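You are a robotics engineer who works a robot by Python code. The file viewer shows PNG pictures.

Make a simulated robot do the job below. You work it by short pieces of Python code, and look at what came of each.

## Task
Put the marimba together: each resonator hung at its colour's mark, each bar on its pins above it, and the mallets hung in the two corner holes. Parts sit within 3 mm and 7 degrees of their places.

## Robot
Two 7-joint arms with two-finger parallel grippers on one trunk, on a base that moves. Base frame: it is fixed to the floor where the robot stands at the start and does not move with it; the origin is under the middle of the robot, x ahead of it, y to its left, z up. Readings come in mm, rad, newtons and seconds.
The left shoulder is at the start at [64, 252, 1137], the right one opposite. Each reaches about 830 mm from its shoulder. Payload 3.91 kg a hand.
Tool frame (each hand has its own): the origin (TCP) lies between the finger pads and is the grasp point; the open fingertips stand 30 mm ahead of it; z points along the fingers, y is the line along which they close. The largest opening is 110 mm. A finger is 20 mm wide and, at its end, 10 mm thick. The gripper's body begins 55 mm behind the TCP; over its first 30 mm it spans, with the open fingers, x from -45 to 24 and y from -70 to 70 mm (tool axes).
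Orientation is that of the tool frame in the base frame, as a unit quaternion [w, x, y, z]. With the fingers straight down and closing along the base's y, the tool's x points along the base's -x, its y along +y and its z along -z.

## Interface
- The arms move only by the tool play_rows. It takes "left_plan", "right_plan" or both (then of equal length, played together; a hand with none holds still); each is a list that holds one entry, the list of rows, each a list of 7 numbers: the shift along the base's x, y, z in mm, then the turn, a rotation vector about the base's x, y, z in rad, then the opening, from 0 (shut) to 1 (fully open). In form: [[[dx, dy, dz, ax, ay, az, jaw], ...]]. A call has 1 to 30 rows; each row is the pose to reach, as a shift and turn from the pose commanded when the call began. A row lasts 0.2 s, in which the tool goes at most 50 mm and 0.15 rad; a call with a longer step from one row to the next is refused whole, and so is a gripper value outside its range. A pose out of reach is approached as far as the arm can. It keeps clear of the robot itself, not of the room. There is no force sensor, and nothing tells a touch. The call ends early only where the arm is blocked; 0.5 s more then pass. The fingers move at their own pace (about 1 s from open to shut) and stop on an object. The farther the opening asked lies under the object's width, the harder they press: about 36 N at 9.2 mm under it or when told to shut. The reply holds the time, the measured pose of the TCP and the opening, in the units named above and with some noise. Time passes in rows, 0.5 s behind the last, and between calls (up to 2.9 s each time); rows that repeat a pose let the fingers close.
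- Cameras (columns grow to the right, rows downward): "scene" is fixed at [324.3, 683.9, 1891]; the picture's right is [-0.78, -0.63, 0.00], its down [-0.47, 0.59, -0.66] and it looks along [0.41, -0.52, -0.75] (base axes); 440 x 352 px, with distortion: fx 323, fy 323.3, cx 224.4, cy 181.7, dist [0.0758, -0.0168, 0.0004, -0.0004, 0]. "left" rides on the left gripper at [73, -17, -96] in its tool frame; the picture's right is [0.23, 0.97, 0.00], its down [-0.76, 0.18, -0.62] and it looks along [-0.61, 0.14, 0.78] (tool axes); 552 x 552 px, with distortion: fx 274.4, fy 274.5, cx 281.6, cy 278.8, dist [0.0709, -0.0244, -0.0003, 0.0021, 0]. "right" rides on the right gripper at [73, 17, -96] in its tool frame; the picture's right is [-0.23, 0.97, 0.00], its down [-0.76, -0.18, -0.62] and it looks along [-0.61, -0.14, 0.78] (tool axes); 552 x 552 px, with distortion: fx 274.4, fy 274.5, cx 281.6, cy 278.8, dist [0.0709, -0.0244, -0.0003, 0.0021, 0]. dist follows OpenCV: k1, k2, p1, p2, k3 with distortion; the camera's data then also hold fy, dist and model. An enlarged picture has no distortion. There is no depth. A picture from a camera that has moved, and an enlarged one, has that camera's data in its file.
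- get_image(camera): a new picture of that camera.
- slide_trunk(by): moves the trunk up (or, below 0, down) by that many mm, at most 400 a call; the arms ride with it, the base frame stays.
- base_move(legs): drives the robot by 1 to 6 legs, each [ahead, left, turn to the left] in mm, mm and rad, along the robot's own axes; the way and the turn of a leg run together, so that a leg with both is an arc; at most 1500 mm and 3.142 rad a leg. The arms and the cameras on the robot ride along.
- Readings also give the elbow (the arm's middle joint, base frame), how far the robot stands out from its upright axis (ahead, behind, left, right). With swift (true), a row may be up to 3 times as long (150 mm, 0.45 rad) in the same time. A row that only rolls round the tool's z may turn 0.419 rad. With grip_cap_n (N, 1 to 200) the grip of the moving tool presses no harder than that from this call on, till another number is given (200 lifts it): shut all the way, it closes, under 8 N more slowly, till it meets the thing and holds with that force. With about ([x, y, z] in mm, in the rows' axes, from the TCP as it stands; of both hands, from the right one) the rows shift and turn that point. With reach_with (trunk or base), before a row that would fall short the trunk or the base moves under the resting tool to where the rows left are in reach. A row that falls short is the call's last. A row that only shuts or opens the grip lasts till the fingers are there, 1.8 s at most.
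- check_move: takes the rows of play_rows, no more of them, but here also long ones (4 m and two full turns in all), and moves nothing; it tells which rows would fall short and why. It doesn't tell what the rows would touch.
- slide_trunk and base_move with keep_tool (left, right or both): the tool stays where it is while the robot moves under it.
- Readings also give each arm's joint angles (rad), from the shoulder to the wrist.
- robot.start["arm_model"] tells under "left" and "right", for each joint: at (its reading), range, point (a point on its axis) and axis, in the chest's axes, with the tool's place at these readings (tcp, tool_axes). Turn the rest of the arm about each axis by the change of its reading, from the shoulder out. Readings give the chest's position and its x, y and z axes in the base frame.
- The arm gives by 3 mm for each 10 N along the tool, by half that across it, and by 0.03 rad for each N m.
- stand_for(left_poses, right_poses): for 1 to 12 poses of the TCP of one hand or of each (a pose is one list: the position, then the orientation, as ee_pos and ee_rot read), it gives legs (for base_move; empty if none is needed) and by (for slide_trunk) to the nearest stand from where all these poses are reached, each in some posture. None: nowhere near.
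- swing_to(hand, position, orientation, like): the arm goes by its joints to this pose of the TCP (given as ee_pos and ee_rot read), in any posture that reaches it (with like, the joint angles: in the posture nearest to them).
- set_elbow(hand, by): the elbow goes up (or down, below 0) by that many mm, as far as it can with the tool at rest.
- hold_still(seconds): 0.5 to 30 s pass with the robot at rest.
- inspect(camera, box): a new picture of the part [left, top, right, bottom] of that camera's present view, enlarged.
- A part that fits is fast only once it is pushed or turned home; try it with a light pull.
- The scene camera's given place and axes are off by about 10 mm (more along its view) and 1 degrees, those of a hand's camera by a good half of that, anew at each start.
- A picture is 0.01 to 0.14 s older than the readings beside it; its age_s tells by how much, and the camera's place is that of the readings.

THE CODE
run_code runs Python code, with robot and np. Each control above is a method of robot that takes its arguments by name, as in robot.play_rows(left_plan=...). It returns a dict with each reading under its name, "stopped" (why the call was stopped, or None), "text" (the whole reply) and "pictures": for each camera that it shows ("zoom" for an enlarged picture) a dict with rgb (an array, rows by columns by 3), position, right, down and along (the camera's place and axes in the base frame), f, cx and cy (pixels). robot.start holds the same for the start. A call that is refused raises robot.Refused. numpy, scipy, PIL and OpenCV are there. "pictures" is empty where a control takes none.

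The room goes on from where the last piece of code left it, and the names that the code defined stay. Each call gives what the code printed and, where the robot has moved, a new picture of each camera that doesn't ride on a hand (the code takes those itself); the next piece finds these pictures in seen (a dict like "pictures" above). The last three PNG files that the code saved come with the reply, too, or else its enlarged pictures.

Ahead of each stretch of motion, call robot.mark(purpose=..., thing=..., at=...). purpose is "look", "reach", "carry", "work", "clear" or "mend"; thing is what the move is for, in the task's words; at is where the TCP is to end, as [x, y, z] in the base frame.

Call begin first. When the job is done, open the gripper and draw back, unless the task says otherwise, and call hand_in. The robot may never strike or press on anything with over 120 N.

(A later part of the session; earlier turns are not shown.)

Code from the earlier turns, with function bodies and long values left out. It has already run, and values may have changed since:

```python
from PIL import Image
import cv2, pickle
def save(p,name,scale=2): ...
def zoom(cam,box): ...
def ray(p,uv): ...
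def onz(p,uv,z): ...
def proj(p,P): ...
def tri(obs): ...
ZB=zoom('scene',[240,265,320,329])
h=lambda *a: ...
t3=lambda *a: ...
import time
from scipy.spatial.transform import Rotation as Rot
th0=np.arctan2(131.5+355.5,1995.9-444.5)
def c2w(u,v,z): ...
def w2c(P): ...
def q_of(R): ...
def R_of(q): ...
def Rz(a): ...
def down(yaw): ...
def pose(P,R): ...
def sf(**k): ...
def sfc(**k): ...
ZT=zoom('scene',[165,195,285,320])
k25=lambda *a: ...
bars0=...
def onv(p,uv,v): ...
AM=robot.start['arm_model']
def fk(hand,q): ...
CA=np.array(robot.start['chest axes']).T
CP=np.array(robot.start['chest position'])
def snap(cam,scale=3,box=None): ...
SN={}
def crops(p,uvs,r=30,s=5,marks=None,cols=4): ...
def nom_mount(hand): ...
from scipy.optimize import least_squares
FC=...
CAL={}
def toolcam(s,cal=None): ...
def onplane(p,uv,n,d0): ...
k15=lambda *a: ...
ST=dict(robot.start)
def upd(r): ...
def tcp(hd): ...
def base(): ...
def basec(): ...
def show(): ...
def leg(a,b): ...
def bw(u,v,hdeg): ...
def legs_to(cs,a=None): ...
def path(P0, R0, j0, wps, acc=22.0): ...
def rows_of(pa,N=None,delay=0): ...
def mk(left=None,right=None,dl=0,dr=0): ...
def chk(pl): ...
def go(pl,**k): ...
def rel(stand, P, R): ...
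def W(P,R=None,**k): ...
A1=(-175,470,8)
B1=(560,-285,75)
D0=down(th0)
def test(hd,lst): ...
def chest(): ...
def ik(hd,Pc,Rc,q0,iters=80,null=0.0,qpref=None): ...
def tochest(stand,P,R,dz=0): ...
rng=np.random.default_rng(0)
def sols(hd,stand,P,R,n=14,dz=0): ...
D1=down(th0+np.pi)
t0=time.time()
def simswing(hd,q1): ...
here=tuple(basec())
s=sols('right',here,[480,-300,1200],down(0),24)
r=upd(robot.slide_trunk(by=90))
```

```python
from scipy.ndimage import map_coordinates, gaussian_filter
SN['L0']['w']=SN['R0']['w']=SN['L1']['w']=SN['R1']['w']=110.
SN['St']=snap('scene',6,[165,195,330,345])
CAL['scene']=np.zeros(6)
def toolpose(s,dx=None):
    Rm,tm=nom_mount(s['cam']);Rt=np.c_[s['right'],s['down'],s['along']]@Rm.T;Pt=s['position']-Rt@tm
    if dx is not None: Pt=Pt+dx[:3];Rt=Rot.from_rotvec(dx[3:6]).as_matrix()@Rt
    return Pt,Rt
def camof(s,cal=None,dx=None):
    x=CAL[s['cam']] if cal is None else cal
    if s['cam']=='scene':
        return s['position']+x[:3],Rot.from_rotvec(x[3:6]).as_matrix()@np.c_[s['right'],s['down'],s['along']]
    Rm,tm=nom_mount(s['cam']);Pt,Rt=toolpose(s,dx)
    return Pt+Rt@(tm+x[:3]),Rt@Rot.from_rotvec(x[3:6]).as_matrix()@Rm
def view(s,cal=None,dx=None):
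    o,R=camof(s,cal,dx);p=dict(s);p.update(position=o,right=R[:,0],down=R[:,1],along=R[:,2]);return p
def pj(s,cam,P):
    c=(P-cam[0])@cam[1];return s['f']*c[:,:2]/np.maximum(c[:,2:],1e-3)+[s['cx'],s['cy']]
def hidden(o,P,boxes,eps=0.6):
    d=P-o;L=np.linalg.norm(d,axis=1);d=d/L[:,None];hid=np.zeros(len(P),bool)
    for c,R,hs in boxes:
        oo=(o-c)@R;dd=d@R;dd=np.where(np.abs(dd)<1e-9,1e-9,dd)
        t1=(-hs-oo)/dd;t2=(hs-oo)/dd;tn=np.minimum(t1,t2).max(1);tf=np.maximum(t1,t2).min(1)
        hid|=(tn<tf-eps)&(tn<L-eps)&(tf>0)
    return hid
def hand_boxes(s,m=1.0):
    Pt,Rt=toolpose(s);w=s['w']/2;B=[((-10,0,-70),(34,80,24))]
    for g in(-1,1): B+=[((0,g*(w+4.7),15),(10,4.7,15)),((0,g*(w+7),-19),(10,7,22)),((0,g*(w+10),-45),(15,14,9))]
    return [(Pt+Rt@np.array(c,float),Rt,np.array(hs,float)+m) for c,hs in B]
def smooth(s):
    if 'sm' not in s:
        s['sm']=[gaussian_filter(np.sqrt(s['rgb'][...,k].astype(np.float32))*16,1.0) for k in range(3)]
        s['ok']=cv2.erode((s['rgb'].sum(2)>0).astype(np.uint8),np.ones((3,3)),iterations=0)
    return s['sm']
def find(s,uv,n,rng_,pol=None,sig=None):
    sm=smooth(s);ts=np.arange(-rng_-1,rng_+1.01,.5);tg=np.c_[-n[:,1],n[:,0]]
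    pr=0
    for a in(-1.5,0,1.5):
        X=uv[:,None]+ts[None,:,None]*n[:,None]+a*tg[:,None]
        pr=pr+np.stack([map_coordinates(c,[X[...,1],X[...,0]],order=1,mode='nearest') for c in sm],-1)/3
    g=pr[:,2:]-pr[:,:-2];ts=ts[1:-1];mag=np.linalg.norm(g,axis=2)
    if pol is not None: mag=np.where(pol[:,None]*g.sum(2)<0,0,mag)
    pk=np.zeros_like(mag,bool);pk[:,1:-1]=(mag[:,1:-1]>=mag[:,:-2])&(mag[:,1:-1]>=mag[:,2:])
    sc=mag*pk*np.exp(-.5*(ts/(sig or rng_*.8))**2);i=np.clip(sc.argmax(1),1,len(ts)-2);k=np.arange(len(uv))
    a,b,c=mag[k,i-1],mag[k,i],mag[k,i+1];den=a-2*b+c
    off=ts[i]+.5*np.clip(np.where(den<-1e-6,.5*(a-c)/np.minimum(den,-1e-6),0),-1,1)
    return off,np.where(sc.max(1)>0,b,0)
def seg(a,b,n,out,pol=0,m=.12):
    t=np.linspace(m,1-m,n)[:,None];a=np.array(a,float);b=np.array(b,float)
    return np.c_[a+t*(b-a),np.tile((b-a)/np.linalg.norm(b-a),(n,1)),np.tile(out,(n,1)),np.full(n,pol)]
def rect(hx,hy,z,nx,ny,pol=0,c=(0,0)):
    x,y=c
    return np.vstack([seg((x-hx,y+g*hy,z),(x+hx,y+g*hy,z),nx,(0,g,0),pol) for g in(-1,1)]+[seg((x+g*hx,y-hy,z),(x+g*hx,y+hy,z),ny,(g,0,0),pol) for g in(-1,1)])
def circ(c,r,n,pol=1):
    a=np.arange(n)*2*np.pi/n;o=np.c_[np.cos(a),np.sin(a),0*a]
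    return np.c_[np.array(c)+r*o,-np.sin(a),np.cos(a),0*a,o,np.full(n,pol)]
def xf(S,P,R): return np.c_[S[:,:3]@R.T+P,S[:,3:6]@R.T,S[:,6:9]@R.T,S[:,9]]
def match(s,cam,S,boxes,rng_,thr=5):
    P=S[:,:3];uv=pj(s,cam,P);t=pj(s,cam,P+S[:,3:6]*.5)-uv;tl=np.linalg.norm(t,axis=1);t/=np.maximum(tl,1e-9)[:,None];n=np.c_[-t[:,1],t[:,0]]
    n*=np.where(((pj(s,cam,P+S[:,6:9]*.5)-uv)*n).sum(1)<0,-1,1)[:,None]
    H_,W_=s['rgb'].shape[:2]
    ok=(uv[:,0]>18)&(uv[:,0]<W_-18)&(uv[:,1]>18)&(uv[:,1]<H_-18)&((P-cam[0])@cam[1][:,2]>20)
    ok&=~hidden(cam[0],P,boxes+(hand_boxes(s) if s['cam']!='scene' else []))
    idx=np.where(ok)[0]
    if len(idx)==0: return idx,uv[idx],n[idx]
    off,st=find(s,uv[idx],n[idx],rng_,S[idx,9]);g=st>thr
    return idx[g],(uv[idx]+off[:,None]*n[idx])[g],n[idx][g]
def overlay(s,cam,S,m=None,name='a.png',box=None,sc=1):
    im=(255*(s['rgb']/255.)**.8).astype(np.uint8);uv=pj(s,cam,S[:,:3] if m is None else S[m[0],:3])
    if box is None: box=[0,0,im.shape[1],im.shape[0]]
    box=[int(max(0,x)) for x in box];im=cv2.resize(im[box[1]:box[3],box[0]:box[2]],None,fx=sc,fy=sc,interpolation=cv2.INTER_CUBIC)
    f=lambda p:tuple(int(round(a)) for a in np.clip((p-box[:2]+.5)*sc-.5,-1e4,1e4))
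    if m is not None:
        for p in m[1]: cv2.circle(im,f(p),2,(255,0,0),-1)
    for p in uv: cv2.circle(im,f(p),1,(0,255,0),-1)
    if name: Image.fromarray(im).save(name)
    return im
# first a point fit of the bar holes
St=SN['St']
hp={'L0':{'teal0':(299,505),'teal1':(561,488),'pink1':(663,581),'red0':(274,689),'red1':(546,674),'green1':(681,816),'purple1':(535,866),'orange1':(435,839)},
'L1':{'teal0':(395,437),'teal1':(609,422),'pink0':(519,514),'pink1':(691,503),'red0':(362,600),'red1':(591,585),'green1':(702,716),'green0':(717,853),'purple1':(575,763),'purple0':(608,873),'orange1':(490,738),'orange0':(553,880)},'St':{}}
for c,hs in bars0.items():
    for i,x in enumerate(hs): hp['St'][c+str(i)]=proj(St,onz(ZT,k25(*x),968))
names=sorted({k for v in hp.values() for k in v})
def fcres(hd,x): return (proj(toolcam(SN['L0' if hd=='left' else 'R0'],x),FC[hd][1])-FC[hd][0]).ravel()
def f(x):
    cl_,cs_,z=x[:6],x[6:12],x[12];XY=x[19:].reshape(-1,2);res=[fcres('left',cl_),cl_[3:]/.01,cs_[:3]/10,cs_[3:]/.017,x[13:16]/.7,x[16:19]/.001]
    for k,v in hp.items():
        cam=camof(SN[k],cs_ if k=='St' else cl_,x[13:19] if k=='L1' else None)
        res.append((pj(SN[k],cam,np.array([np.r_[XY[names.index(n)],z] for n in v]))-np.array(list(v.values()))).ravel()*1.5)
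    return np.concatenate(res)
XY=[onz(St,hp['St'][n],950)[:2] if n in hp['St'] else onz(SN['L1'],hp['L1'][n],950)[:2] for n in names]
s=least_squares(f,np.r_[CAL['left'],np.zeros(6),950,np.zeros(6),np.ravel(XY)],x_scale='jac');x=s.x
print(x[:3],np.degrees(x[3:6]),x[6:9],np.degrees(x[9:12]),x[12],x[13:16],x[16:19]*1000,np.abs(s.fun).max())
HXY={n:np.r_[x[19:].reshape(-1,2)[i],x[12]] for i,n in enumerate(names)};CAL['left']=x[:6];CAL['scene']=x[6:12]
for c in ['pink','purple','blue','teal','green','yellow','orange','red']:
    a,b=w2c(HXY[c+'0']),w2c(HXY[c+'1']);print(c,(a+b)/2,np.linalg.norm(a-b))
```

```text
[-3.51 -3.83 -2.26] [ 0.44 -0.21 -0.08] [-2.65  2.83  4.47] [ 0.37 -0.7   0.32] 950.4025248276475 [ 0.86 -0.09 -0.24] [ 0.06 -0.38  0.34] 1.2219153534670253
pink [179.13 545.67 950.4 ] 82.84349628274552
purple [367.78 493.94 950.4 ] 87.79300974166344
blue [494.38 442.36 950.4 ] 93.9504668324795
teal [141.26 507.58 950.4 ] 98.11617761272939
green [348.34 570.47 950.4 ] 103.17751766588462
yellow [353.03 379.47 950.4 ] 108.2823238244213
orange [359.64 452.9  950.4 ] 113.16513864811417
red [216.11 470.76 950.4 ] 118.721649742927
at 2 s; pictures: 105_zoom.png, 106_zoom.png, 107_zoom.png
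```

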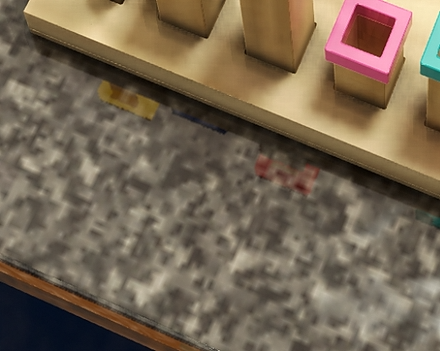

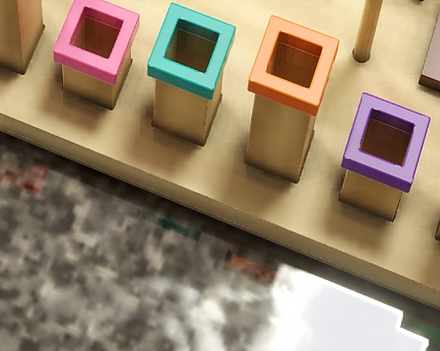

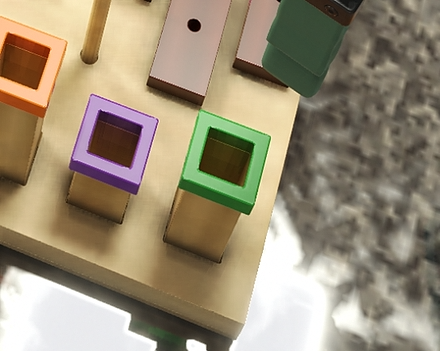

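```python
COL=['pink','purple','blue','teal','green','yellow','orange','red']
vS=view(St);vL0=view(SN['L0']);vL1=view(SN['L1'])
def zt(uv): return proj(St,onz(ZT,k25(*uv),968))
rt=dict(yellow=(230,502),blue=(343,572),red=(444,563),pink=(559,675),teal=(671,690),orange=(792,707),purple=(902,799))
for c,uv in (('purple',(885,574)),('orange',(893,721))): print(c,w2c(tri([(vS,zt(rt[c])),(vL1,uv)])[0]),tri([(vS,zt(rt[c])),(vL1,uv)])[1])
print('green',w2c(tri([(vL0,(909,580)),(vL1,(888,479))])[0]))
X=tri([(vS,proj(St,onz(ZB,h(386,125),1060))),(vL1,(748,703)),(vL0,(729,855))]);print('mallet top',w2c(X[0]),X[1])
X=tri([(vS,proj(St,onz(ZB,h(338,328),950))),(vL1,(763,578)),(vL0,(752,662))]);print('mallet base',w2c(X[0]),X[1])
print(w2c(onz(vL1,[(793,856)],X[0][2])))
print('green corners',w2c(onz(vL0,[(853,530),(967,524),(962,629),(855,634),(875,550),(944,546)],1032)))
print('teal bar',w2c(onz(vL0,[(177,473),(666,440),(675,518),(216,548)],950.4)))
for c,uv in rt.items(): print(c,onv(vS,[zt(uv)],676))
Image.fromarray(np.zeros((8,8,3),np.uint8)).save('a.png')
```

```text
purple [200.46 675.82 997.91] [0.1, 0.1]
orange [ 248.2   675.39 1042.89] [0.24, 0.24]
green [ 148.87  675.63 1034.62]
mallet top [ 223.49  616.81 1062.41] [0.14, 0.42, 0.3]
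mallet base [224.03 615.83 936.48] [0.06, 0.32, 0.29]
[417.11 614.41 936.48]
green corners [[ 134.6   660.53 1032.  ]
 [ 135.11  691.5  1032.  ]
 [ 166.3   691.39 1032.  ]
 [ 165.76  659.8  1032.  ]
 [ 140.62  666.38 1032.  ]
 [ 140.81  685.43 1032.  ]]
teal bar [[126.82 419.68 950.4 ]
 [128.15 597.73 950.4 ]
 [155.35 596.04 950.4 ]
 [154.45 419.21 950.4 ]]
yellow [[ 485.58  676.   1041.37]]
blue [[ 437.55  676.   1014.6 ]]
red [[ 390.47  676.   1058.27]]
pink [[343.14 676.   993.3 ]]
teal [[ 295.87  676.   1019.33]]
orange [[ 248.22  676.   1044.84]]
purple [[200.52 676.   998.56]]
at 2 s; pictures: a.png
```

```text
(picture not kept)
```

```python
class Par:
    def __init__(s,d): s.k=list(d);s.d={k:np.atleast_1d(np.array(v,float)) for k,v in d.items()}
    def vec(s,free): return np.concatenate([s.d[k] for k in free])
    def with_(s,free,x):
        d=dict(s.d);i=0
        for k in free: n=len(d[k]);d[k]=x[i:i+n];i+=n
        return d
G={'zb':950.4,'bw':27.6,'hr':3.,'bL':[(83+5.1*i)/.552 for i in range(8)],'bs':[82.8+5.1*i for i in range(8)],'ca':32.,'ci':19.5,'ct':8.,'tw':25.,'zt':936.5,
   'cal_left':CAL['left'],'cal_right':CAL['right'],'cal_scene':CAL['scene']}
rz=dict(yellow=(485.6,1041),blue=(437.5,1014),red=(390.5,1057.5),pink=(343,992.5),teal=(296,1018.5),orange=(248.2,1043),purple=(200.5,998),green=(151,1030))
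for c in COL:
    a,b=HXY[c+'0'],HXY[c+'1'];G['b_'+c]=np.r_[(a+b)[:2]/2,np.arctan2(*(b-a)[1::-1])]
    G['r_'+c]=np.r_[c2w(rz[c][0],675.7,rz[c][1]),th0]
G={k:np.atleast_1d(np.array(v,float)) for k,v in G.items()}
def bar_S(g,c):
    i=COL.index(c);L=g['bL'][i]/2;w=g['bw'][0]/2;s=g['bs'][i]/2
    return np.vstack([rect(L,w,0,14,4),circ((s,0,0),g['hr'][0],12),circ((-s,0,0),g['hr'][0],12)])
def res_S(g): return np.vstack([rect(g['ca'][0]/2,g['ca'][0]/2,0,6,6),rect(g['ci'][0]/2,g['ci'][0]/2,0,5,5,1)])
def res_boxes(g,P,R,L):
    a=g['ca'][0]/2;t=g['ct'][0];w=g['tw'][0]/2
    return [(P-R[:,2]*t/2,R,np.array([a,a,t/2])),(P-R[:,2]*L/2,R,np.array([w,w,L/2]))]
ONTRAY={'b':list(COL),'r':list(COL),'m':[0,1]}
MAL=[c2w(223.7,616.3,1062.4),c2w(416,614.8,1062.4)]
def tray_model(g,on=None):
    on=on or ONTRAY;S=[];B=[]
    for c in on['b']:
        b=g['b_'+c];P=np.r_[b[:2],g['zb'][0]];R=Rz(b[2]);S.append(xf(bar_S(g,c),P,R));B.append((P-[0,0,6],R,np.array([g['bL'][COL.index(c)]/2,g['bw'][0]/2,6])))
    for c in on['r']:
        r=g['r_'+c];S.append(xf(res_S(g),r[:3],Rz(r[3])));B+=res_boxes(g,r[:3],Rz(r[3]),r[2]-g['zt'][0])
    for m in on['m']: B+=[(MAL[m]-[0,0,11],np.eye(3),np.array([13.,13,12])),(MAL[m]-[0,0,60],np.eye(3),np.array([4.5,4.5,60]))]
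    return np.vstack(S),B
def bundle(views,free,rngs=(8,4,2.5),prior=None,verbose=True,dxs=(.5,.001)):
    # views: list of (key, model function)
    for k,_ in views: G.setdefault('dx_'+k,np.zeros(6))
    free=list(free)+['dx_'+k for k,_ in views if SN[k]['cam']!='scene'];pa=Par(G)
    cm=lambda g,k:camof(SN[k],g['cal_'+SN[k]['cam']],g['dx_'+k])
    for rg_ in rngs:
        M={k:match(SN[k],cm(pa.d,k),*fn(pa.d),rg_) for k,fn in views};x0=pa.vec(free)
        def f(x,sep=False):
            g=pa.with_(free,x);res=[];cache={}
            for k,fn in views:
                if fn not in cache: cache[fn]=fn(g)[0]
                i,q,n=M[k];e=((pj(SN[k],cm(g,k),cache[fn][i,:3])-q)*n).sum(1)
                res.append(e if sep else np.sign(e)*np.sqrt(np.log1p((e/.7)**2)))
            if sep: return res
            for k,_ in views: res.append(g['dx_'+k]/np.r_[[dxs[0]]*3,[dxs[1]]*3] if np.ndim(dxs)==1 else g['dx_'+k]/dxs[k])
            for hd in('left','right'):
                if 'cal_'+hd in free: res+=[fcres(hd,g['cal_'+hd]),g['cal_'+hd][3:]/.01]
            if 'cal_scene' in free: res.append(g['cal_scene']/np.r_[[10]*3,[.017]*3])
            if prior: res.append(prior(g))
            res.append((x-x0)*.01)
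            return np.concatenate(res)
        s=least_squares(f,x0,x_scale='jac',max_nfev=15);pa.d=pa.with_(free,s.x)
    G.update(pa.d)
    for c in CAL: CAL[c]=G['cal_'+c]
    if verbose:
        for (k,_),e in zip(views,f(s.x,True)): print(k,len(e),'med %.2f'%np.median(np.abs(e)),'out %.2f'%np.mean(np.abs(e)>1.5),'dx',G['dx_'+k][:3],G['dx_'+k][3:]*1000)
    return M
def pcal():
    for c in CAL: print(c,CAL[c][:3],np.degrees(CAL[c][3:]))
def ptray():
    print({k:G[k].round(2).tolist() for k in('zb','bw','hr','bL','bs','ca','ci')})
    for c in COL: print(c,'bar',w2c(np.r_[G['b_'+c][:2],0])[:2],round(np.degrees(G['b_'+c][2]-th0),2),'res',w2c(G['r_'+c][:3]),round(np.degrees(G['r_'+c][3]-th0),2))
TRAYP=['zb','bw','hr','bL','bs','ca','ci']+['b_'+c for c in COL]+['r_'+c for c in COL]
FULL={'b':list(COL),'r':list(COL),'m':[0,1]}
tm0=lambda g:tray_model(g,FULL)
t0=time.time()
M=bundle([('L0',tm0),('L1',tm0),('St',tm0)],TRAYP+['cal_left','cal_scene'])
print(time.time()-t0);pcal();ptray()
overlay(St,camof(St),tm0(G)[0],M['St'],'a.png',sc=1.5);overlay(SN['L1'],camof(SN['L1'],dx=G['dx_L1']),tm0(G)[0],M['L1'],'b.png',[200,300,1000,1000],2)
```

```text
L0 252 med 0.17 out 0.00 dx [-0.43  0.23  0.1 ] [ 0.15 -0.1  -0.23]
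L1 417 med 0.15 out 0.01 dx [ 0.43 -0.23 -0.11] [-0.03  0.02  0.2 ]
St 793 med 0.16 out 0.02 dx [0. 0. 0.] [0. 0. 0.]
37.55595278739929
left [-3.63 -5.03 -1.97] [ 0.06 -0.23 -0.26]
right [-6.59 -1.03  9.25] [-0.09 -0.24 -0.05]
scene [-1.64 -0.74  6.16] [ 0.64 -0.58  0.47]
{'zb': [950.38], 'bw': [28.24], 'hr': [3.08], 'bL': [149.28, 158.7, 167.64, 175.88, 186.23, 195.82, 204.68, 212.59], 'bs': [82.5, 87.67, 92.96, 97.59, 103.02, 108.08, 112.89, 118.0], 'ca': [32.55], 'ci': [20.48]}
pink bar [179.23 547.56] 89.72 res [344.27 675.95 990.37] -0.31
purple bar [367.9  496.54] -180.4 res [200.53 676.77 999.43] -0.23
blue bar [494.1  445.62] 90.35 res [ 441.79  672.73 1002.37] -0.17
teal bar [141.68 509.31] 89.72 res [ 296.17  676.25 1017.83] -0.33
green bar [348.39 572.55] -183.44 res [ 152.71  677.08 1026.62] -0.31
yellow bar [353.26 382.81] -181.48 res [ 488.3   674.39 1034.68] -0.24
orange bar [359.67 455.64] -177.06 res [ 248.21  676.53 1045.19] -0.26
red bar [216.36 472.95] 89.71 res [ 393.61  672.74 1047.74] -0.25
at 2 s; pictures: a.png, b.png
```

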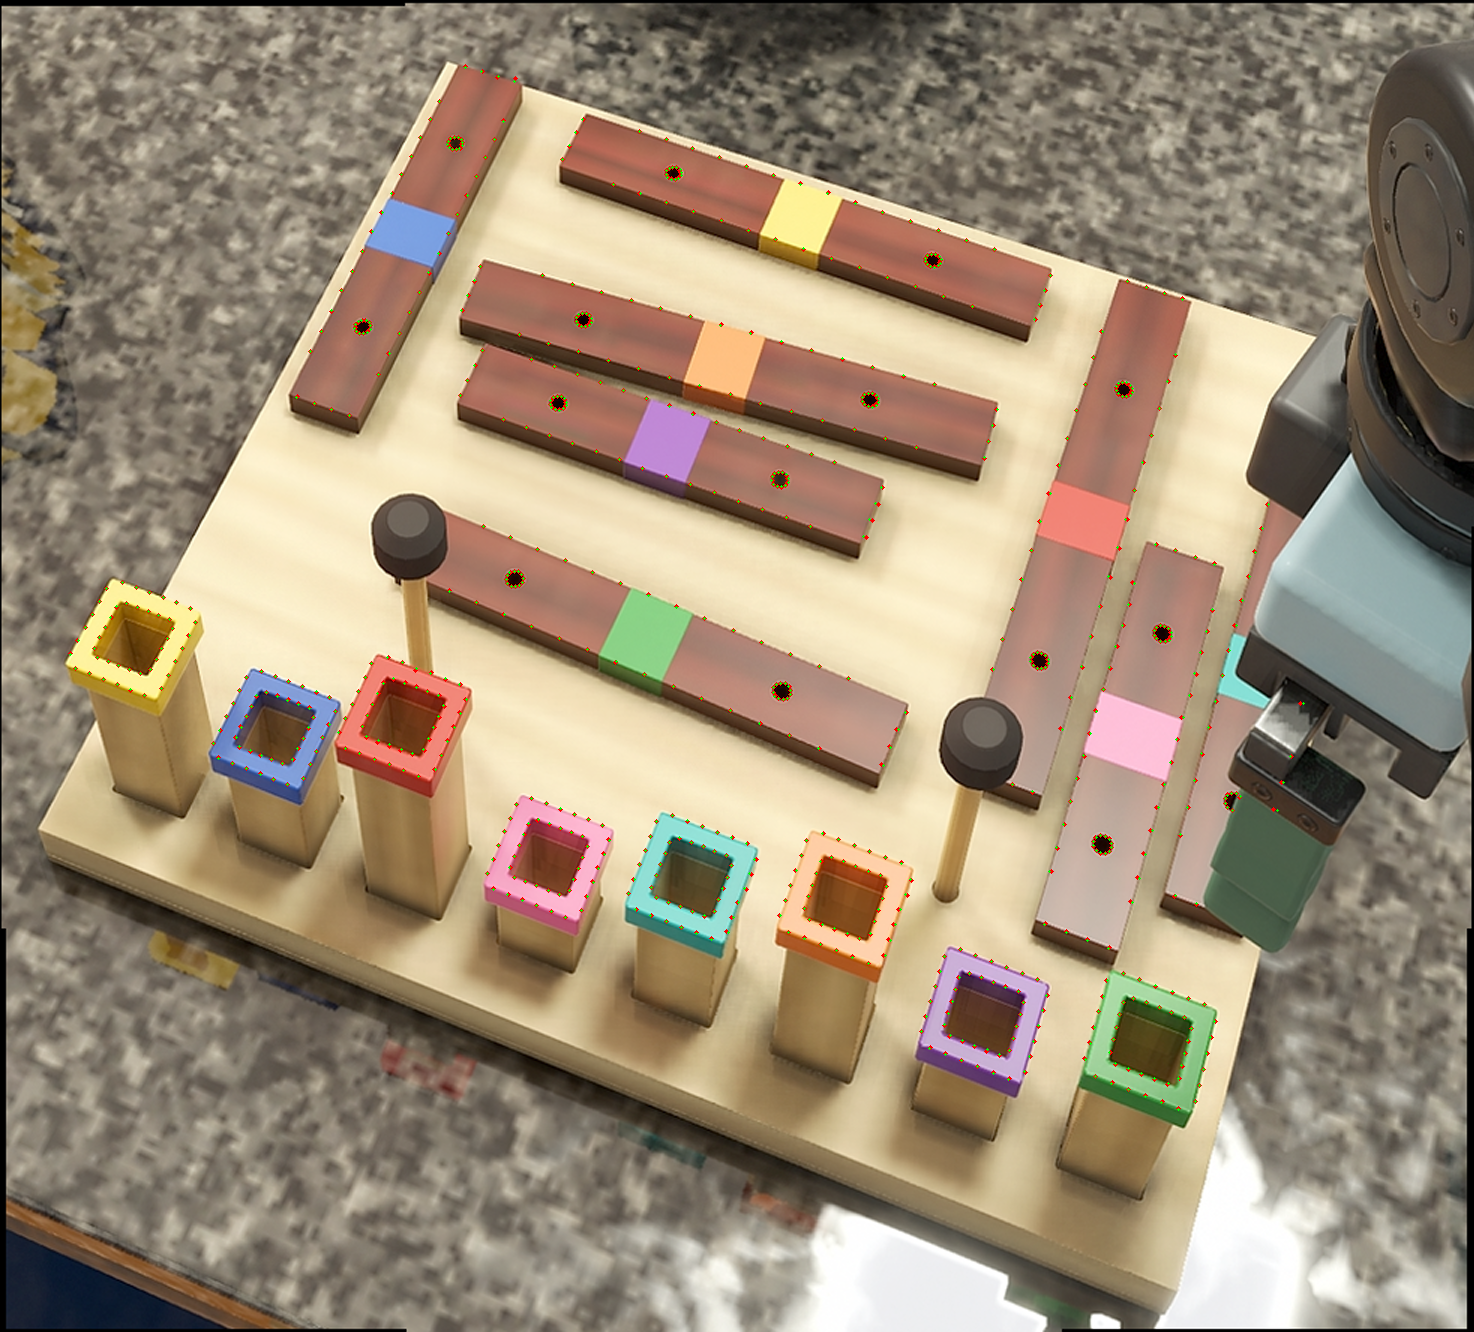

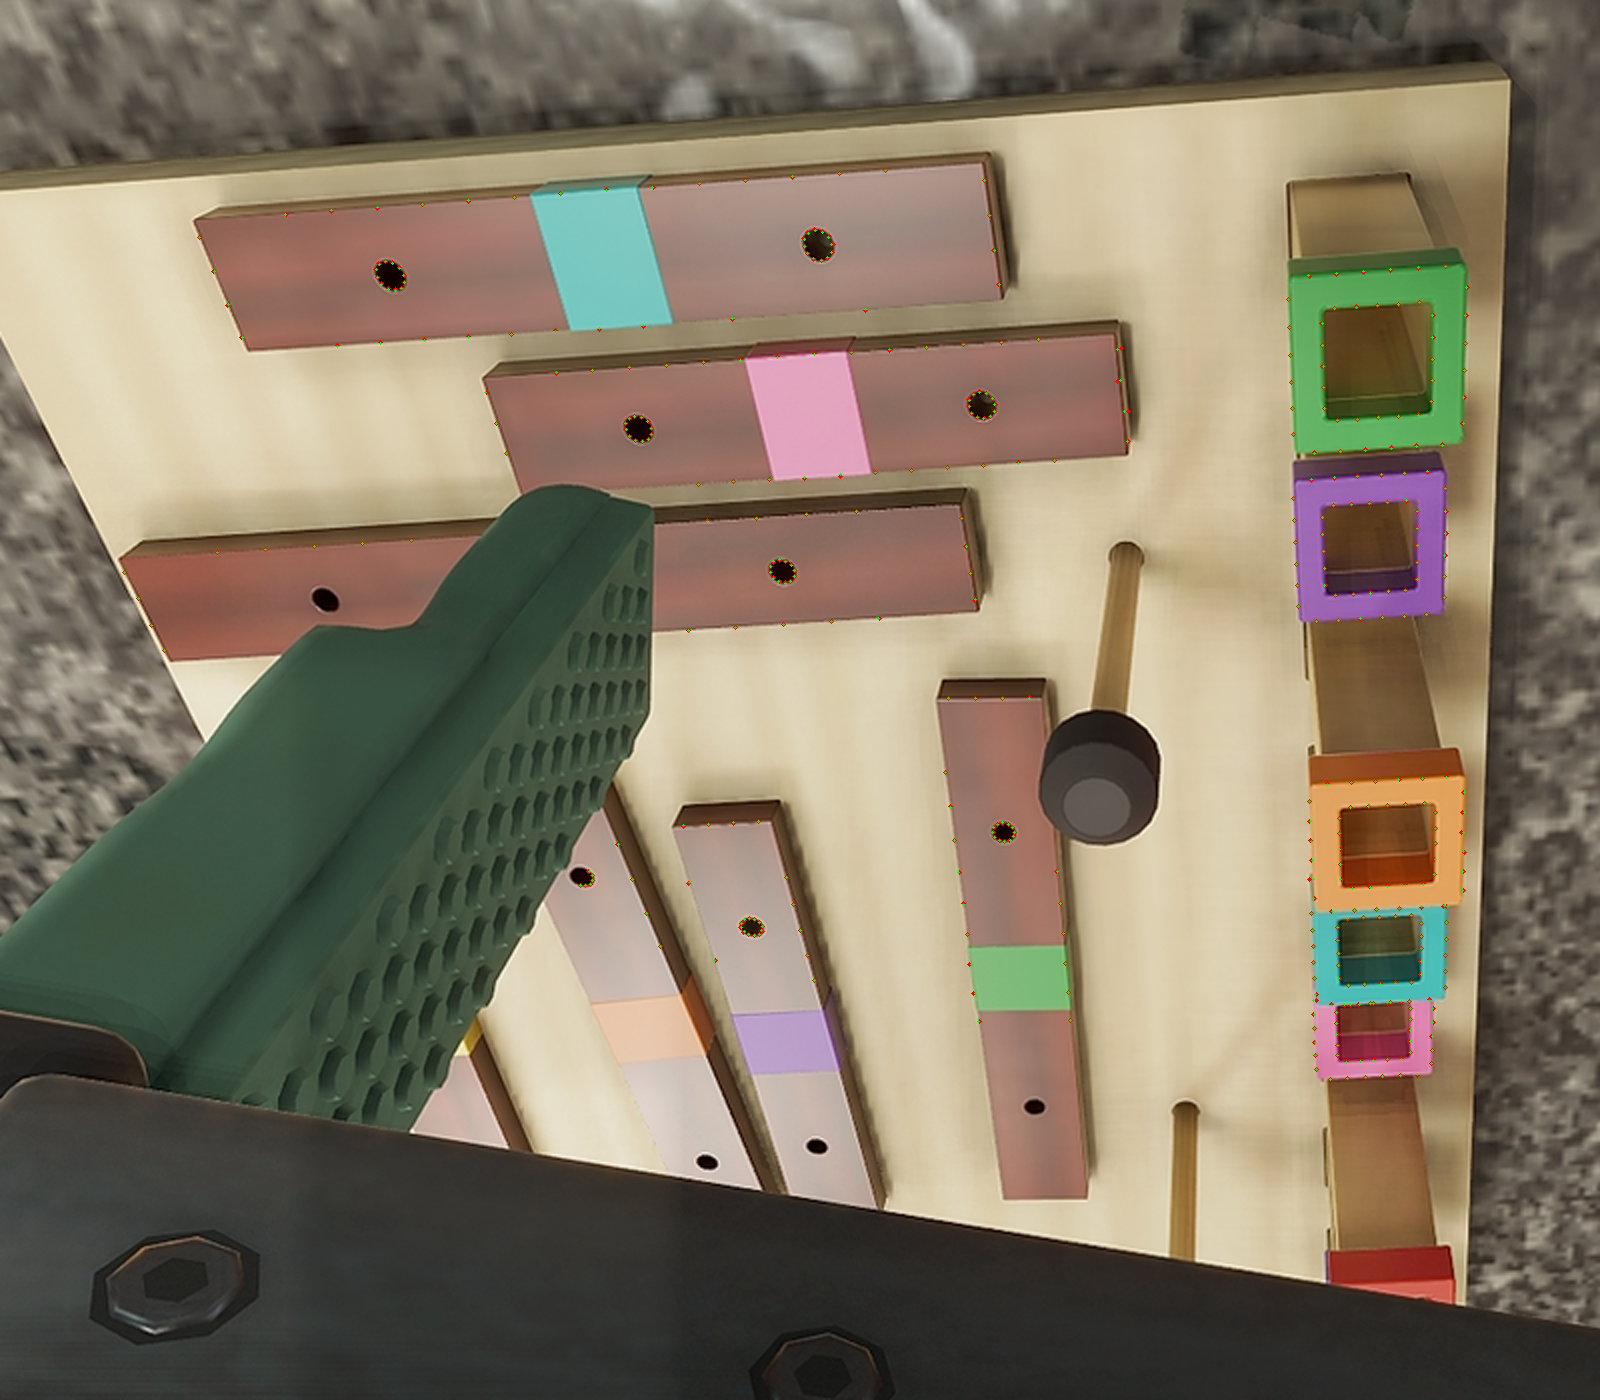

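```python
CP,CA=chest()
for c in COL: G['r_'+c][:3]=c2w(152.7+47.83*['green','purple','orange','teal','pink','red','blue','yellow'].index(c),677.0-.26*['green','purple','orange','teal','pink','red','blue','yellow'].index(c),990.4+9.13*COL.index(c))
for k in [dict(left_poses=[pose(c2w(500,676,1090),D0)],right_poses=[pose(c2w(500,300,1000),D0)]),dict(left_poses=[pose(c2w(540,676,1090),D0)],right_poses=[pose(c2w(540,250,1000),D0)]),dict(left_poses=[pose(c2w(490,676,1090),D0)]),dict(right_poses=[pose(c2w(490,676,1090),D0)]),
  dict(left_poses=[pose(c2w(700,330,1130),D0)],right_poses=[pose(c2w(1100,330,1130),D0)])]:
    print(sfc(**k))
A1=(-160,500,8)
s=sols('left',A1,c2w(392,676,1170),D0,24);QL=s[(0,0)][0];print(QL);simswing('left',QL)
here=tuple(basec())
PRw=np.array([450,-270,1200.]);RRw=down(np.radians(-8))
s=sols('right',here,PRw,RRw,24);QR=s[(0,0)][0];print(QR);simswing('right',QR)
print(rel(A1,c2w(392,676,1170),D0)[0],rel(A1,c2w(296,676,1120),D0)[0])
```

```text
([[225.0, 0.0, 0.0], [0.0, 0.0, 0.262]], -100.0, array([-103.71,  407.86]), -2)
([[225.0, 0.0, 0.0], [0.0, 0.0, 0.262]], -100.0, array([-103.71,  407.86]), -2)
([[225.0, 0.0, 0.0]], 0.0, array([-103.71,  407.86]), -17)
([[75.0, 225.0, 0.0], [0.0, 0.0, 1.047]], 0.0, array([-180.21,  667.23]), 43)
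None
[ 2.12  0.24 -1.77  1.08  1.9  -1.61  0.68]
   [ 127.  656. 1247.] [-0.  0. -1.] elb [ -50.  908. 1443.]
   [ 172.  665. 1300.] [ 0.3 -0.6 -0.7] elb [ -93.  976. 1387.]
   [ 249.  723. 1362.] [ 0.7 -0.7 -0.1] elb [-105. 1012. 1306.]
   [ 341.  801. 1353.] [ 0.9 -0.4  0.3] elb [ -81. 1009. 1226.]
   [ 430.  800. 1267.] [ 1.  -0.1  0.2] elb [ -28.  971. 1170.]
   [ 474.  685. 1172.] [ 1.  -0.1 -0.2] elb [  37.  905. 1156.]
   [ 439.  529. 1123.] [ 0.7 -0.3 -0.6] elb [  90.  823. 1187.]
   [ 350.  424. 1124.] [ 0.4 -0.3 -0.9] elb [ 114.  738. 1254.]
   [ 256.  394. 1170.] [-0. -0. -1.] elb [  98.  658. 1337.]
[ 2.34  0.87 -1.83  1.77  1.93 -1.66  1.01]
   [  40.  -96. 1259.] [-0.  0. -1.] elb [-261.  -34. 1420.]
   [ -67. -182. 1283.] [ 0.1  0.  -1. ] elb [-358.  -55. 1421.]
   [-150. -222. 1248.] [ 0.1  0.1 -1. ] elb [-432.  -72. 1380.]
   [-176. -218. 1183.] [ 0.1  0.3 -0.9] elb [-465.  -86. 1317.]
   [-143. -177. 1128.] [ 0.1  0.4 -0.9] elb [-453.  -99. 1256.]
   [ -79. -111. 1107.] [ 0.   0.5 -0.9] elb [-403. -108. 1221.]
   [ -18.  -33. 1122.] [-0.1  0.5 -0.9] elb [-336. -108. 1227.]
   [  19.   36. 1158.] [-0.1  0.3 -1. ] elb [-275.  -95. 1274.]
   [  31.   77. 1200.] [-0. -0. -1.] elb [-242.  -63. 1352.]
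[ 569.33  101.08 1170.  ] [ 474.22  114.15 1120.  ]
at 2 s; pictures: scene
```

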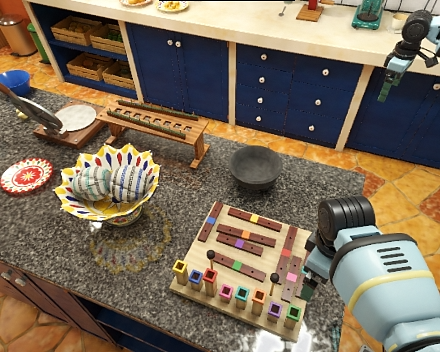

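```python
def fl(x): return [float(a) for a in x]
def mark(p,t,at): robot.mark(purpose=p,thing=t,at=fl(at))
def shot(key,hd,scale=3,box=None):
    s=snap(hd,scale,box);s['w']=ST[hd+'_width'];s['tcp']=tcp(hd);SN[key]=s;return s
Pt=c2w(392,676,1180);P,R=rel(A1,Pt,D0)
mark('reach','red resonator',Pt)
r=upd(robot.swing_to(hand='left',position=fl(P),orientation=fl(q_of(R)),like=fl(QL)));show()
shot('L2','left')
save(SN['L2'],'a.png',.7)
```

```text
t 8.3 base [-318.58  474.6   -17.26] chest [4.2, -1.1, 1242.4]
left [ 569.6  101.1 1179.3] c [ 256.11  398.17 1179.3 ] yaw -25.22 z [0.0019, -0.0021, -1.0] w 110.0 q [2.093, 0.246, -1.689, 1.068, 1.845, -1.667, 0.679] elb [  98.51  658.73 1332.  ]
right [ 508.6 -434.5 1261. ] c [  37.5   -94.57 1261.  ] yaw -17.54 z [0.002, -0.0, -1.0] w 110.1 q [-0.463, 2.386, 0.674, 1.208, 2.197, -1.613, 0.183] elb [-264.24  -32.76 1420.6 ]
at 8 s; pictures: scene, a.png
```

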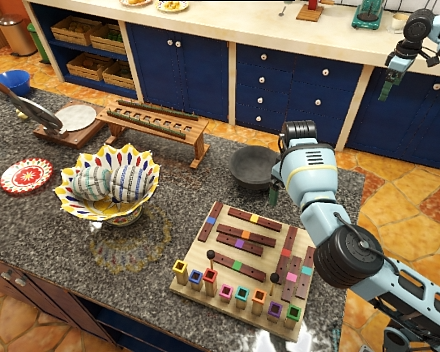

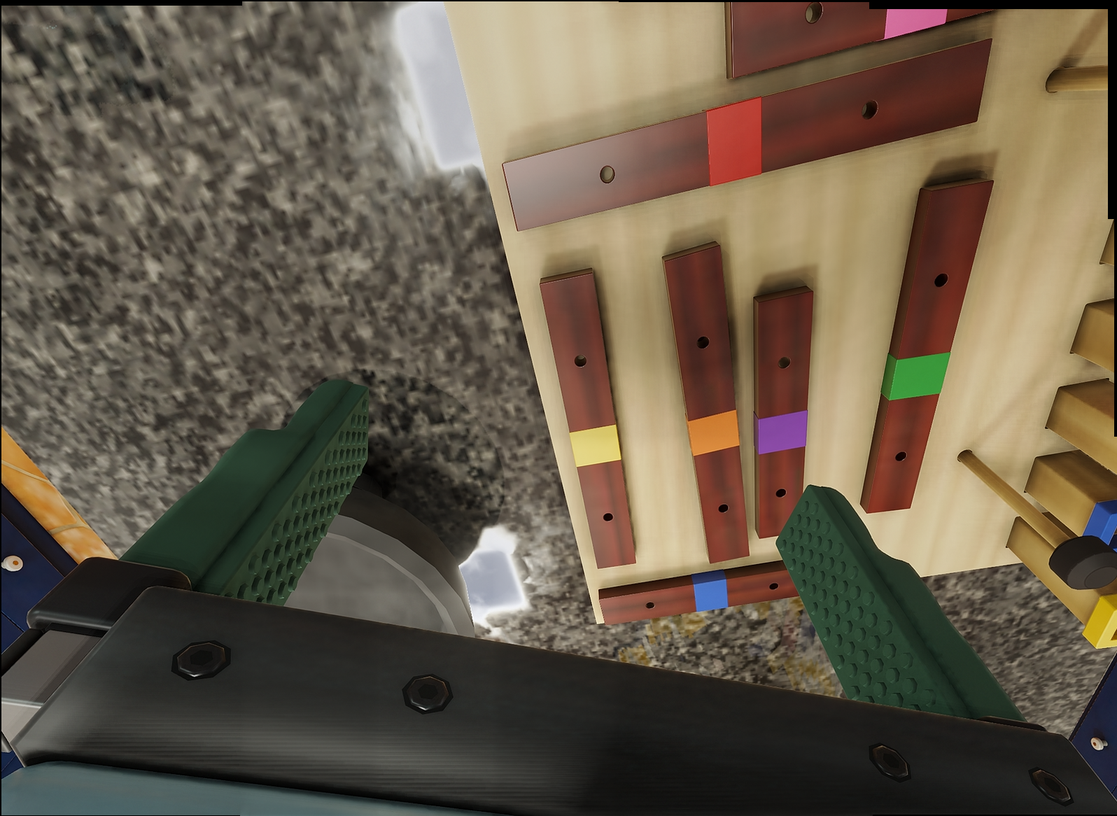

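```python
r=upd(robot.base_move(legs=legs_to([A1])));show()
shot('L3','left');shot('R3','right')
save(SN['L3'],'a.png',.7);save(SN['R3'],'b.png',.7)
```

```text
t 10.3 base [-162.66  496.19    7.95] chest [148.6, 74.2, 1242.7]
left [ 615.4  405.8 1178.2] c [ 391.06  675.17 1178.2 ] yaw -0.18 z [0.0023, -0.0017, -1.0] w 110.0 q [2.093, 0.248, -1.688, 1.072, 1.845, -1.667, 0.681] elb [ 135.52  844.06 1329.5 ]
right [ 790.2 -104.8 1259.1] c [ 404.92  135.65 1259.1 ] yaw 7.75 z [-0.0004, 0.002, -1.0] w 110.1 q [-0.463, 2.384, 0.674, 1.208, 2.196, -1.613, 0.183] elb [ 105.47   56.51 1419.9 ]
at 10 s; pictures: scene, a.png, b.png
```

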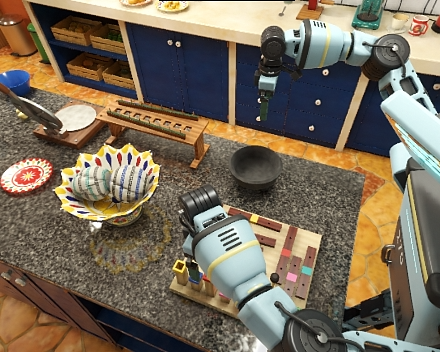

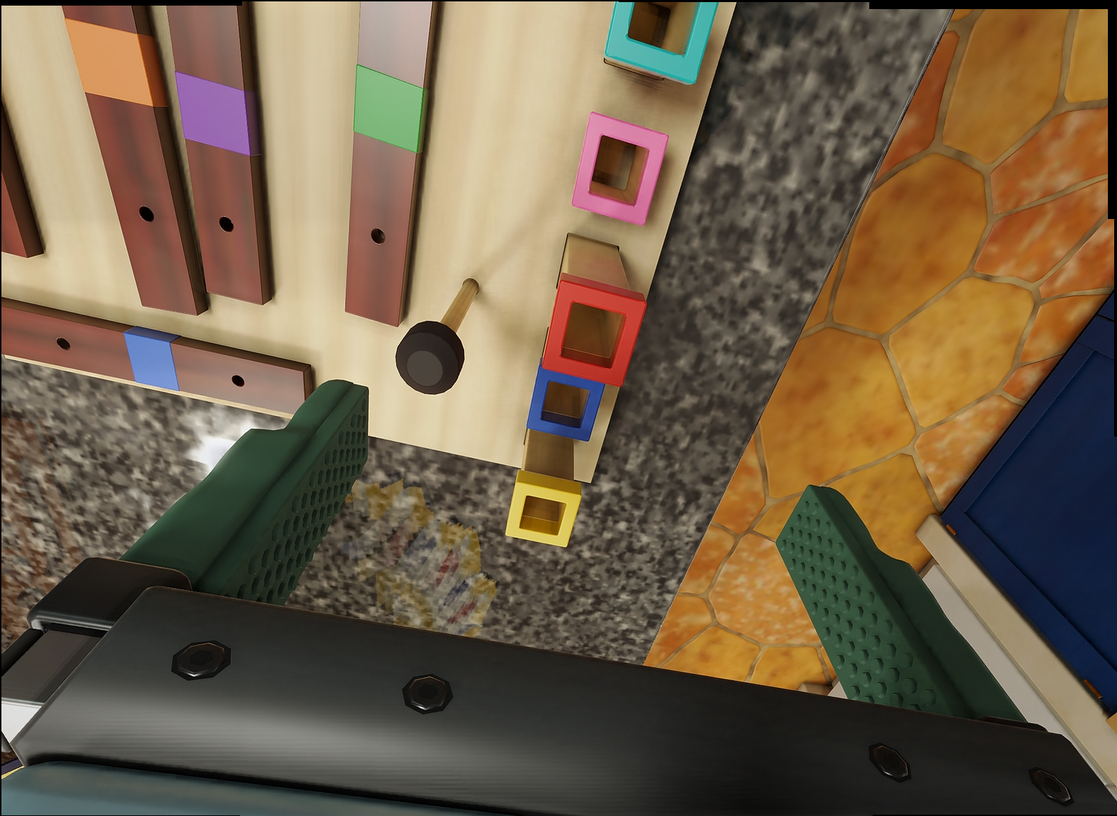

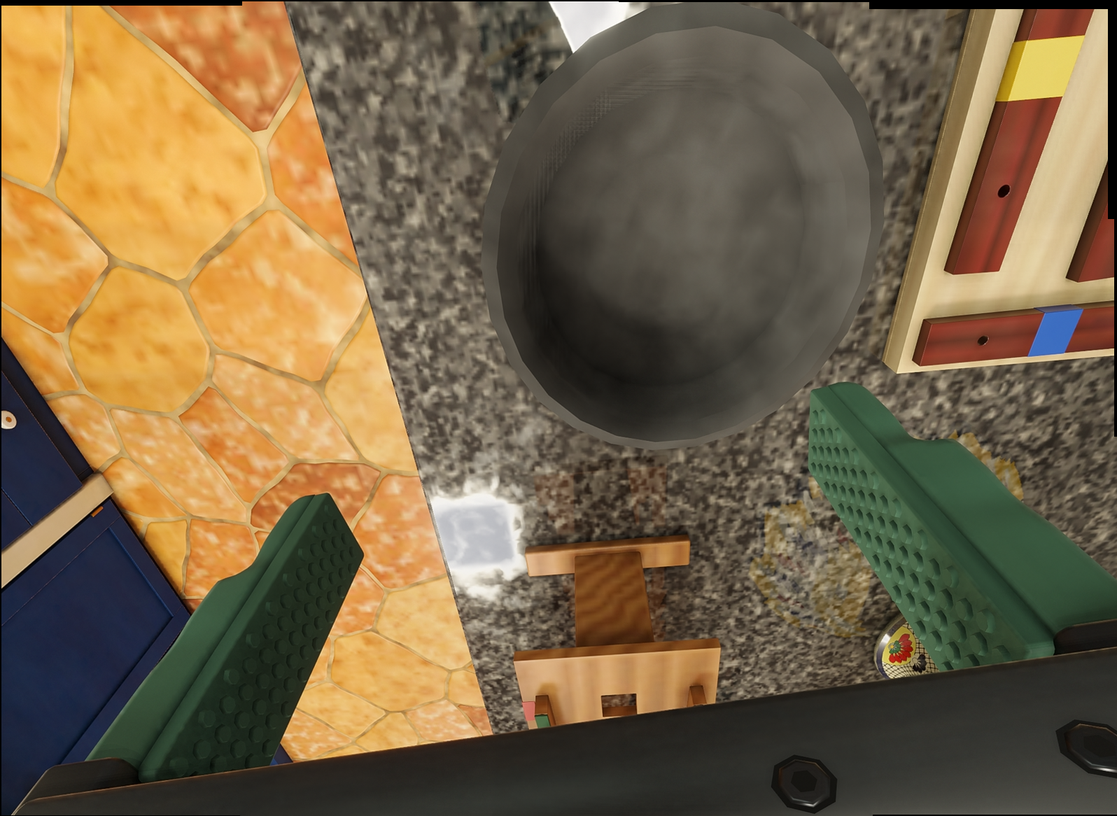

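```python
t0=time.time()
tight=np.r_[[.5]*3,[.001]*3];loose=np.r_[2,2,.5,.001,.001,.003]
M=bundle([('L0',tm0),('L1',tm0),('L2',tm0),('L3',tm0),('St',tm0)],TRAYP+['cal_left','cal_scene'],rngs=(10,4,2.5),dxs=dict(L0=tight,L1=tight,L2=tight,L3=loose,St=tight))
print(time.time()-t0);pcal();ptray();print(fcres('left',CAL['left']))
overlay(SN['L3'],camof(SN['L3'],dx=G['dx_L3']),tm0(G)[0],M['L3'],'a.png',[400,0,1100,850],1.5)
for k in ('L2','L3','R3'):
    Pt,Rt=toolpose(SN[k]);print(Pt-SN[k]['tcp'][0],Rot.from_matrix(Rt@SN[k]['tcp'][1].T).as_rotvec()*1000)
```

```text
L0 246 med 0.19 out 0.00 dx [-0.59  0.32  0.6 ] [ 0.11  0.24 -0.42]
L1 425 med 0.19 out 0.00 dx [ 0.4  -0.04 -0.51] [0.19 0.86 0.62]
L2 341 med 0.22 out 0.05 dx [ 0.34 -0.16  0.18] [ 0.22 -0.9  -0.59]
L3 196 med 0.30 out 0.08 dx [-2.4  -1.75 -0.27] [-0.37 -0.43  2.37]
St 792 med 0.20 out 0.02 dx [0. 0. 0.] [0. 0. 0.]
56.30470561981201
left [-3.7  -4.58 -2.15] [ 0.2  -0.17 -0.18]
right [-6.59 -1.03  9.25] [-0.09 -0.24 -0.05]
scene [ 0.52 -3.31 -2.13] [ 0.47 -0.42  0.41]
{'zb': [954.84], 'bw': [27.93], 'hr': [3.06], 'bL': [147.07, 156.29, 165.69, 173.9, 183.95, 192.65, 201.64, 210.47], 'bs': [81.58, 86.48, 91.84, 96.47, 101.52, 106.69, 111.55, 116.72], 'ca': [32.1], 'ci': [20.19]}
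pink bar [176.99 548.59] 89.7 res [340.14 675.46 993.86] -0.35
purple bar [363.12 498.36] -180.29 res [ 198.25  676.35 1003.09] -0.27
blue bar [487.52 448.14] 90.15 res [ 434.44  675.15 1012.59] -0.22
teal bar [139.85 510.87] 89.67 res [ 292.78  675.8  1020.98] -0.29
green bar [343.77 573.36] -183.39 res [ 151.08  676.77 1030.09] -0.38
yellow bar [348.59 386.02] -181.41 res [ 481.61  674.98 1039.7 ] -0.28
orange bar [355. 458.] -176.92 res [ 245.51  676.15 1048.07] -0.3
red bar [213.53 474.85] 89.68 res [ 387.23  675.57 1057.93] -0.06
[ 0.84  0.41 -1.24  0.05 -0.02  0.71  0.31 -1.33]
[ 0.52 -1.53  0.63] [-0.29  1.18 -3.24]
[0.74 1.12 0.86] [-4.27 -0.51  0.11]
[ 0.07 -0.24 -0.88] [-0.94  0.92 -0.17]
at 10 s; pictures: a.png
```

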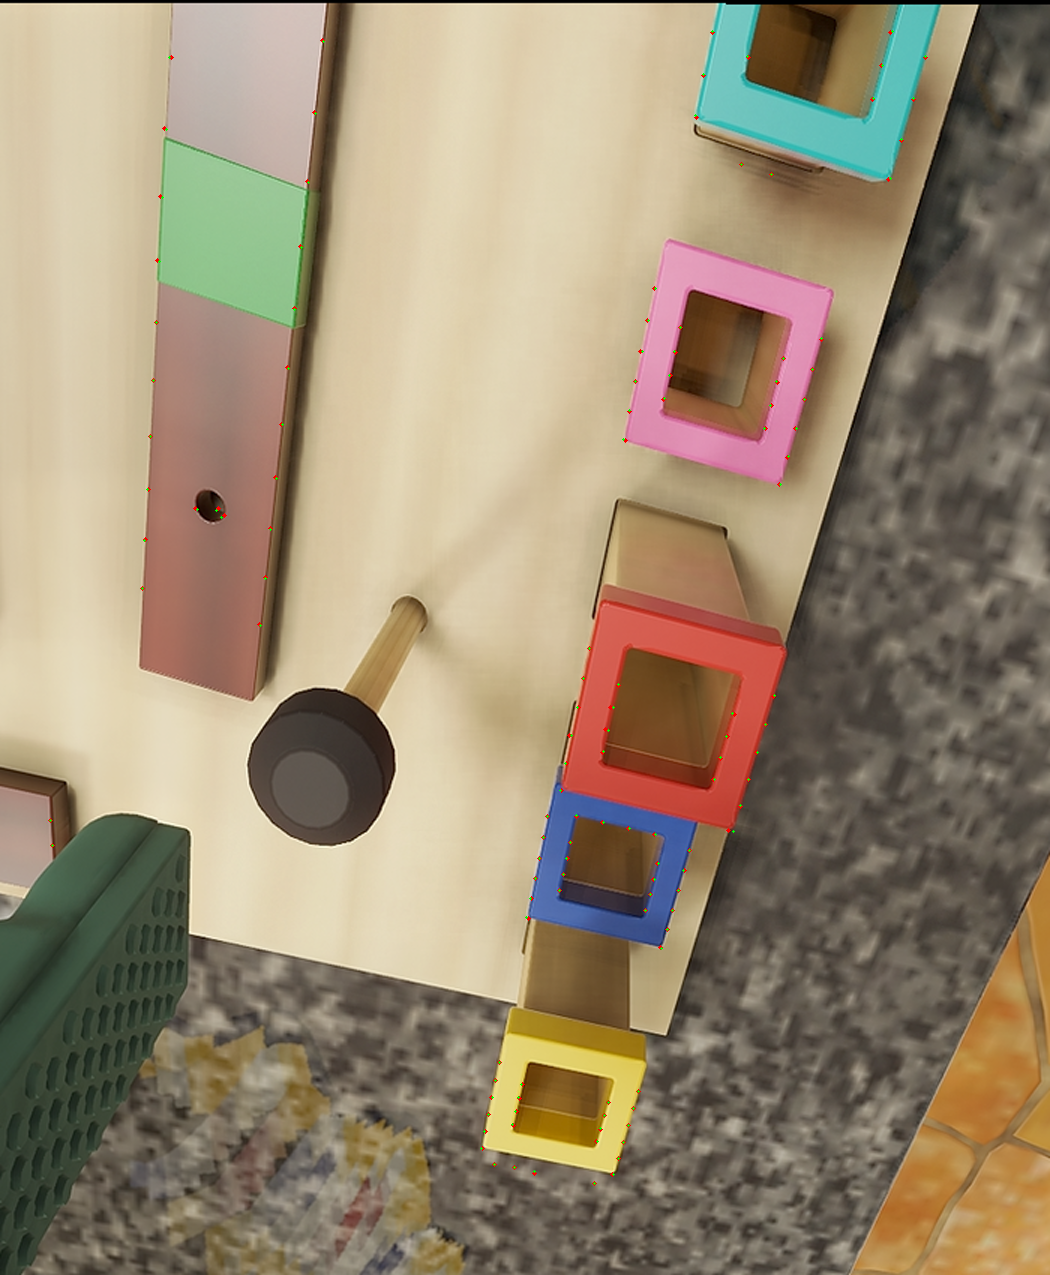

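```python
def gradimg(s):
    if 'gr' not in s:
        sm=smooth(s);s['gr']=[(cv2.Sobel(cv2.GaussianBlur(c,(0,0),1.2),cv2.CV_32F,1,0)/8,cv2.Sobel(cv2.GaussianBlur(c,(0,0),1.2),cv2.CV_32F,0,1)/8) for c in sm]
    return s['gr']
def coarse(s,cam,S,boxes,span=8,step=.7,dzs=(0,),yaws=(0,)):
    # shift of the camera (world) that best lays the model on the picture's edges
    P=S[:,:3];uv=pj(s,cam,P);t=pj(s,cam,P+S[:,3:6]*.5)-uv;t/=np.linalg.norm(t,axis=1)[:,None]+1e-9;n=np.c_[-t[:,1],t[:,0]]
    H_,W_=s['rgb'].shape[:2]
    ok=(uv[:,0]>18)&(uv[:,0]<W_-18)&(uv[:,1]>18)&(uv[:,1]<H_-18)&((P-cam[0])@cam[1][:,2]>20)&~hidden(cam[0],P,boxes+(hand_boxes(s) if s['cam']!='scene' else []))
    P=P[ok];n=n[ok];gr=gradimg(s);best=[]
    a=np.arange(-span,span+.01,step);D=np.array([(x,y,z) for x in a for y in a for z in dzs])
    for yw in yaws:
        c=np.einsum('dnk,kj->dnj',P[None]-cam[0]-D[:,None],Rz(yw)@cam[1]);q=s['f']*c[...,:2]/c[...,2:]+[s['cx'],s['cy']]
        xi=np.clip(np.round(q[...,0]).astype(int),0,W_-1);yi=np.clip(np.round(q[...,1]).astype(int),0,H_-1)
        m=np.sqrt(sum((gx[yi,xi]*n[:,0]+gy[yi,xi]*n[:,1])**2 for gx,gy in gr));sc=np.minimum(m,8).mean(1);i=sc.argmax();best.append((sc[i],D[i],yw,np.median(sc)))
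    return max(best,key=lambda b:b[0])
G['dx_L3']=np.zeros(6)
b=coarse(SN['L3'],camof(SN['L3']),*tm0(G));print(b);G['dx_L3'][:3]=b[1]
tight=np.r_[[.6]*3,[.002]*3];loose=np.r_[2,2,.6,.002,.002,.003]
M=bundle([('L0',tm0),('L1',tm0),('L2',tm0),('L3',tm0),('St',tm0)],TRAYP+['cal_left','cal_scene'],rngs=(6,2.5),dxs=dict(L0=tight,L1=tight,L2=tight,L3=loose,St=tight))
pcal();ptray();print(fcres('left',CAL['left']))
overlay(SN['L3'],camof(SN['L3'],dx=G['dx_L3']),tm0(G)[0],M['L3'],'a.png',[400,0,1100,850],1.5)
```

```text
(np.float64(7.914239984799478), array([ 1.1, -1. ,  0. ]), 0, np.float64(2.4632274990190193))
L0 247 med 0.18 out 0.00 dx [-0.7   0.24  0.7 ] [-0.19  0.27 -0.28]
L1 425 med 0.18 out 0.00 dx [ 0.39 -0.11 -0.49] [-0.28  0.98  0.78]
L2 343 med 0.23 out 0.04 dx [ 0.24 -0.   -0.03] [-0.2  -1.12 -0.63]
L3 350 med 0.19 out 0.02 dx [ 0.82 -1.2  -0.16] [ 1.07  0.02 -0.34]
St 792 med 0.18 out 0.01 dx [0. 0. 0.] [0. 0. 0.]
left [-3.8  -4.71 -2.17] [ 0.16 -0.13 -0.21]
right [-6.59 -1.03  9.25] [-0.09 -0.24 -0.05]
scene [-0.39 -4.03 -3.26] [ 0.48 -0.46  0.45]
{'zb': [954.87], 'bw': [27.92], 'hr': [3.07], 'bL': [146.93, 156.17, 165.19, 173.84, 183.64, 192.46, 201.82, 210.33], 'bs': [81.52, 86.42, 91.68, 96.46, 101.48, 106.59, 111.45, 116.58], 'ca': [32.12], 'ci': [20.17]}
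pink bar [176.8  548.65] 89.73 res [339.63 675.53 994.07] -0.39
purple bar [362.83 498.54] -180.31 res [ 197.96  676.38 1003.26] -0.24
blue bar [487.14 448.47] 90.26 res [ 434.02  675.   1012.07] -0.33
teal bar [139.7  510.92] 89.7 res [ 292.38  675.88 1021.15] -0.3
green bar [343.48 573.52] -183.36 res [ 150.86  676.76 1030.19] -0.35
yellow bar [348.34 386.31] -181.39 res [ 481.22  674.74 1038.95] -0.25
orange bar [354.63 458.18] -176.95 res [ 245.13  676.21 1048.31] -0.23
red bar [213.37 475.01] 89.72 res [ 386.68  675.42 1057.45] -0.47
[ 0.92  0.34 -1.25  0.05 -0.03  0.75  0.29 -1.28]
at 10 s; pictures: a.png
```

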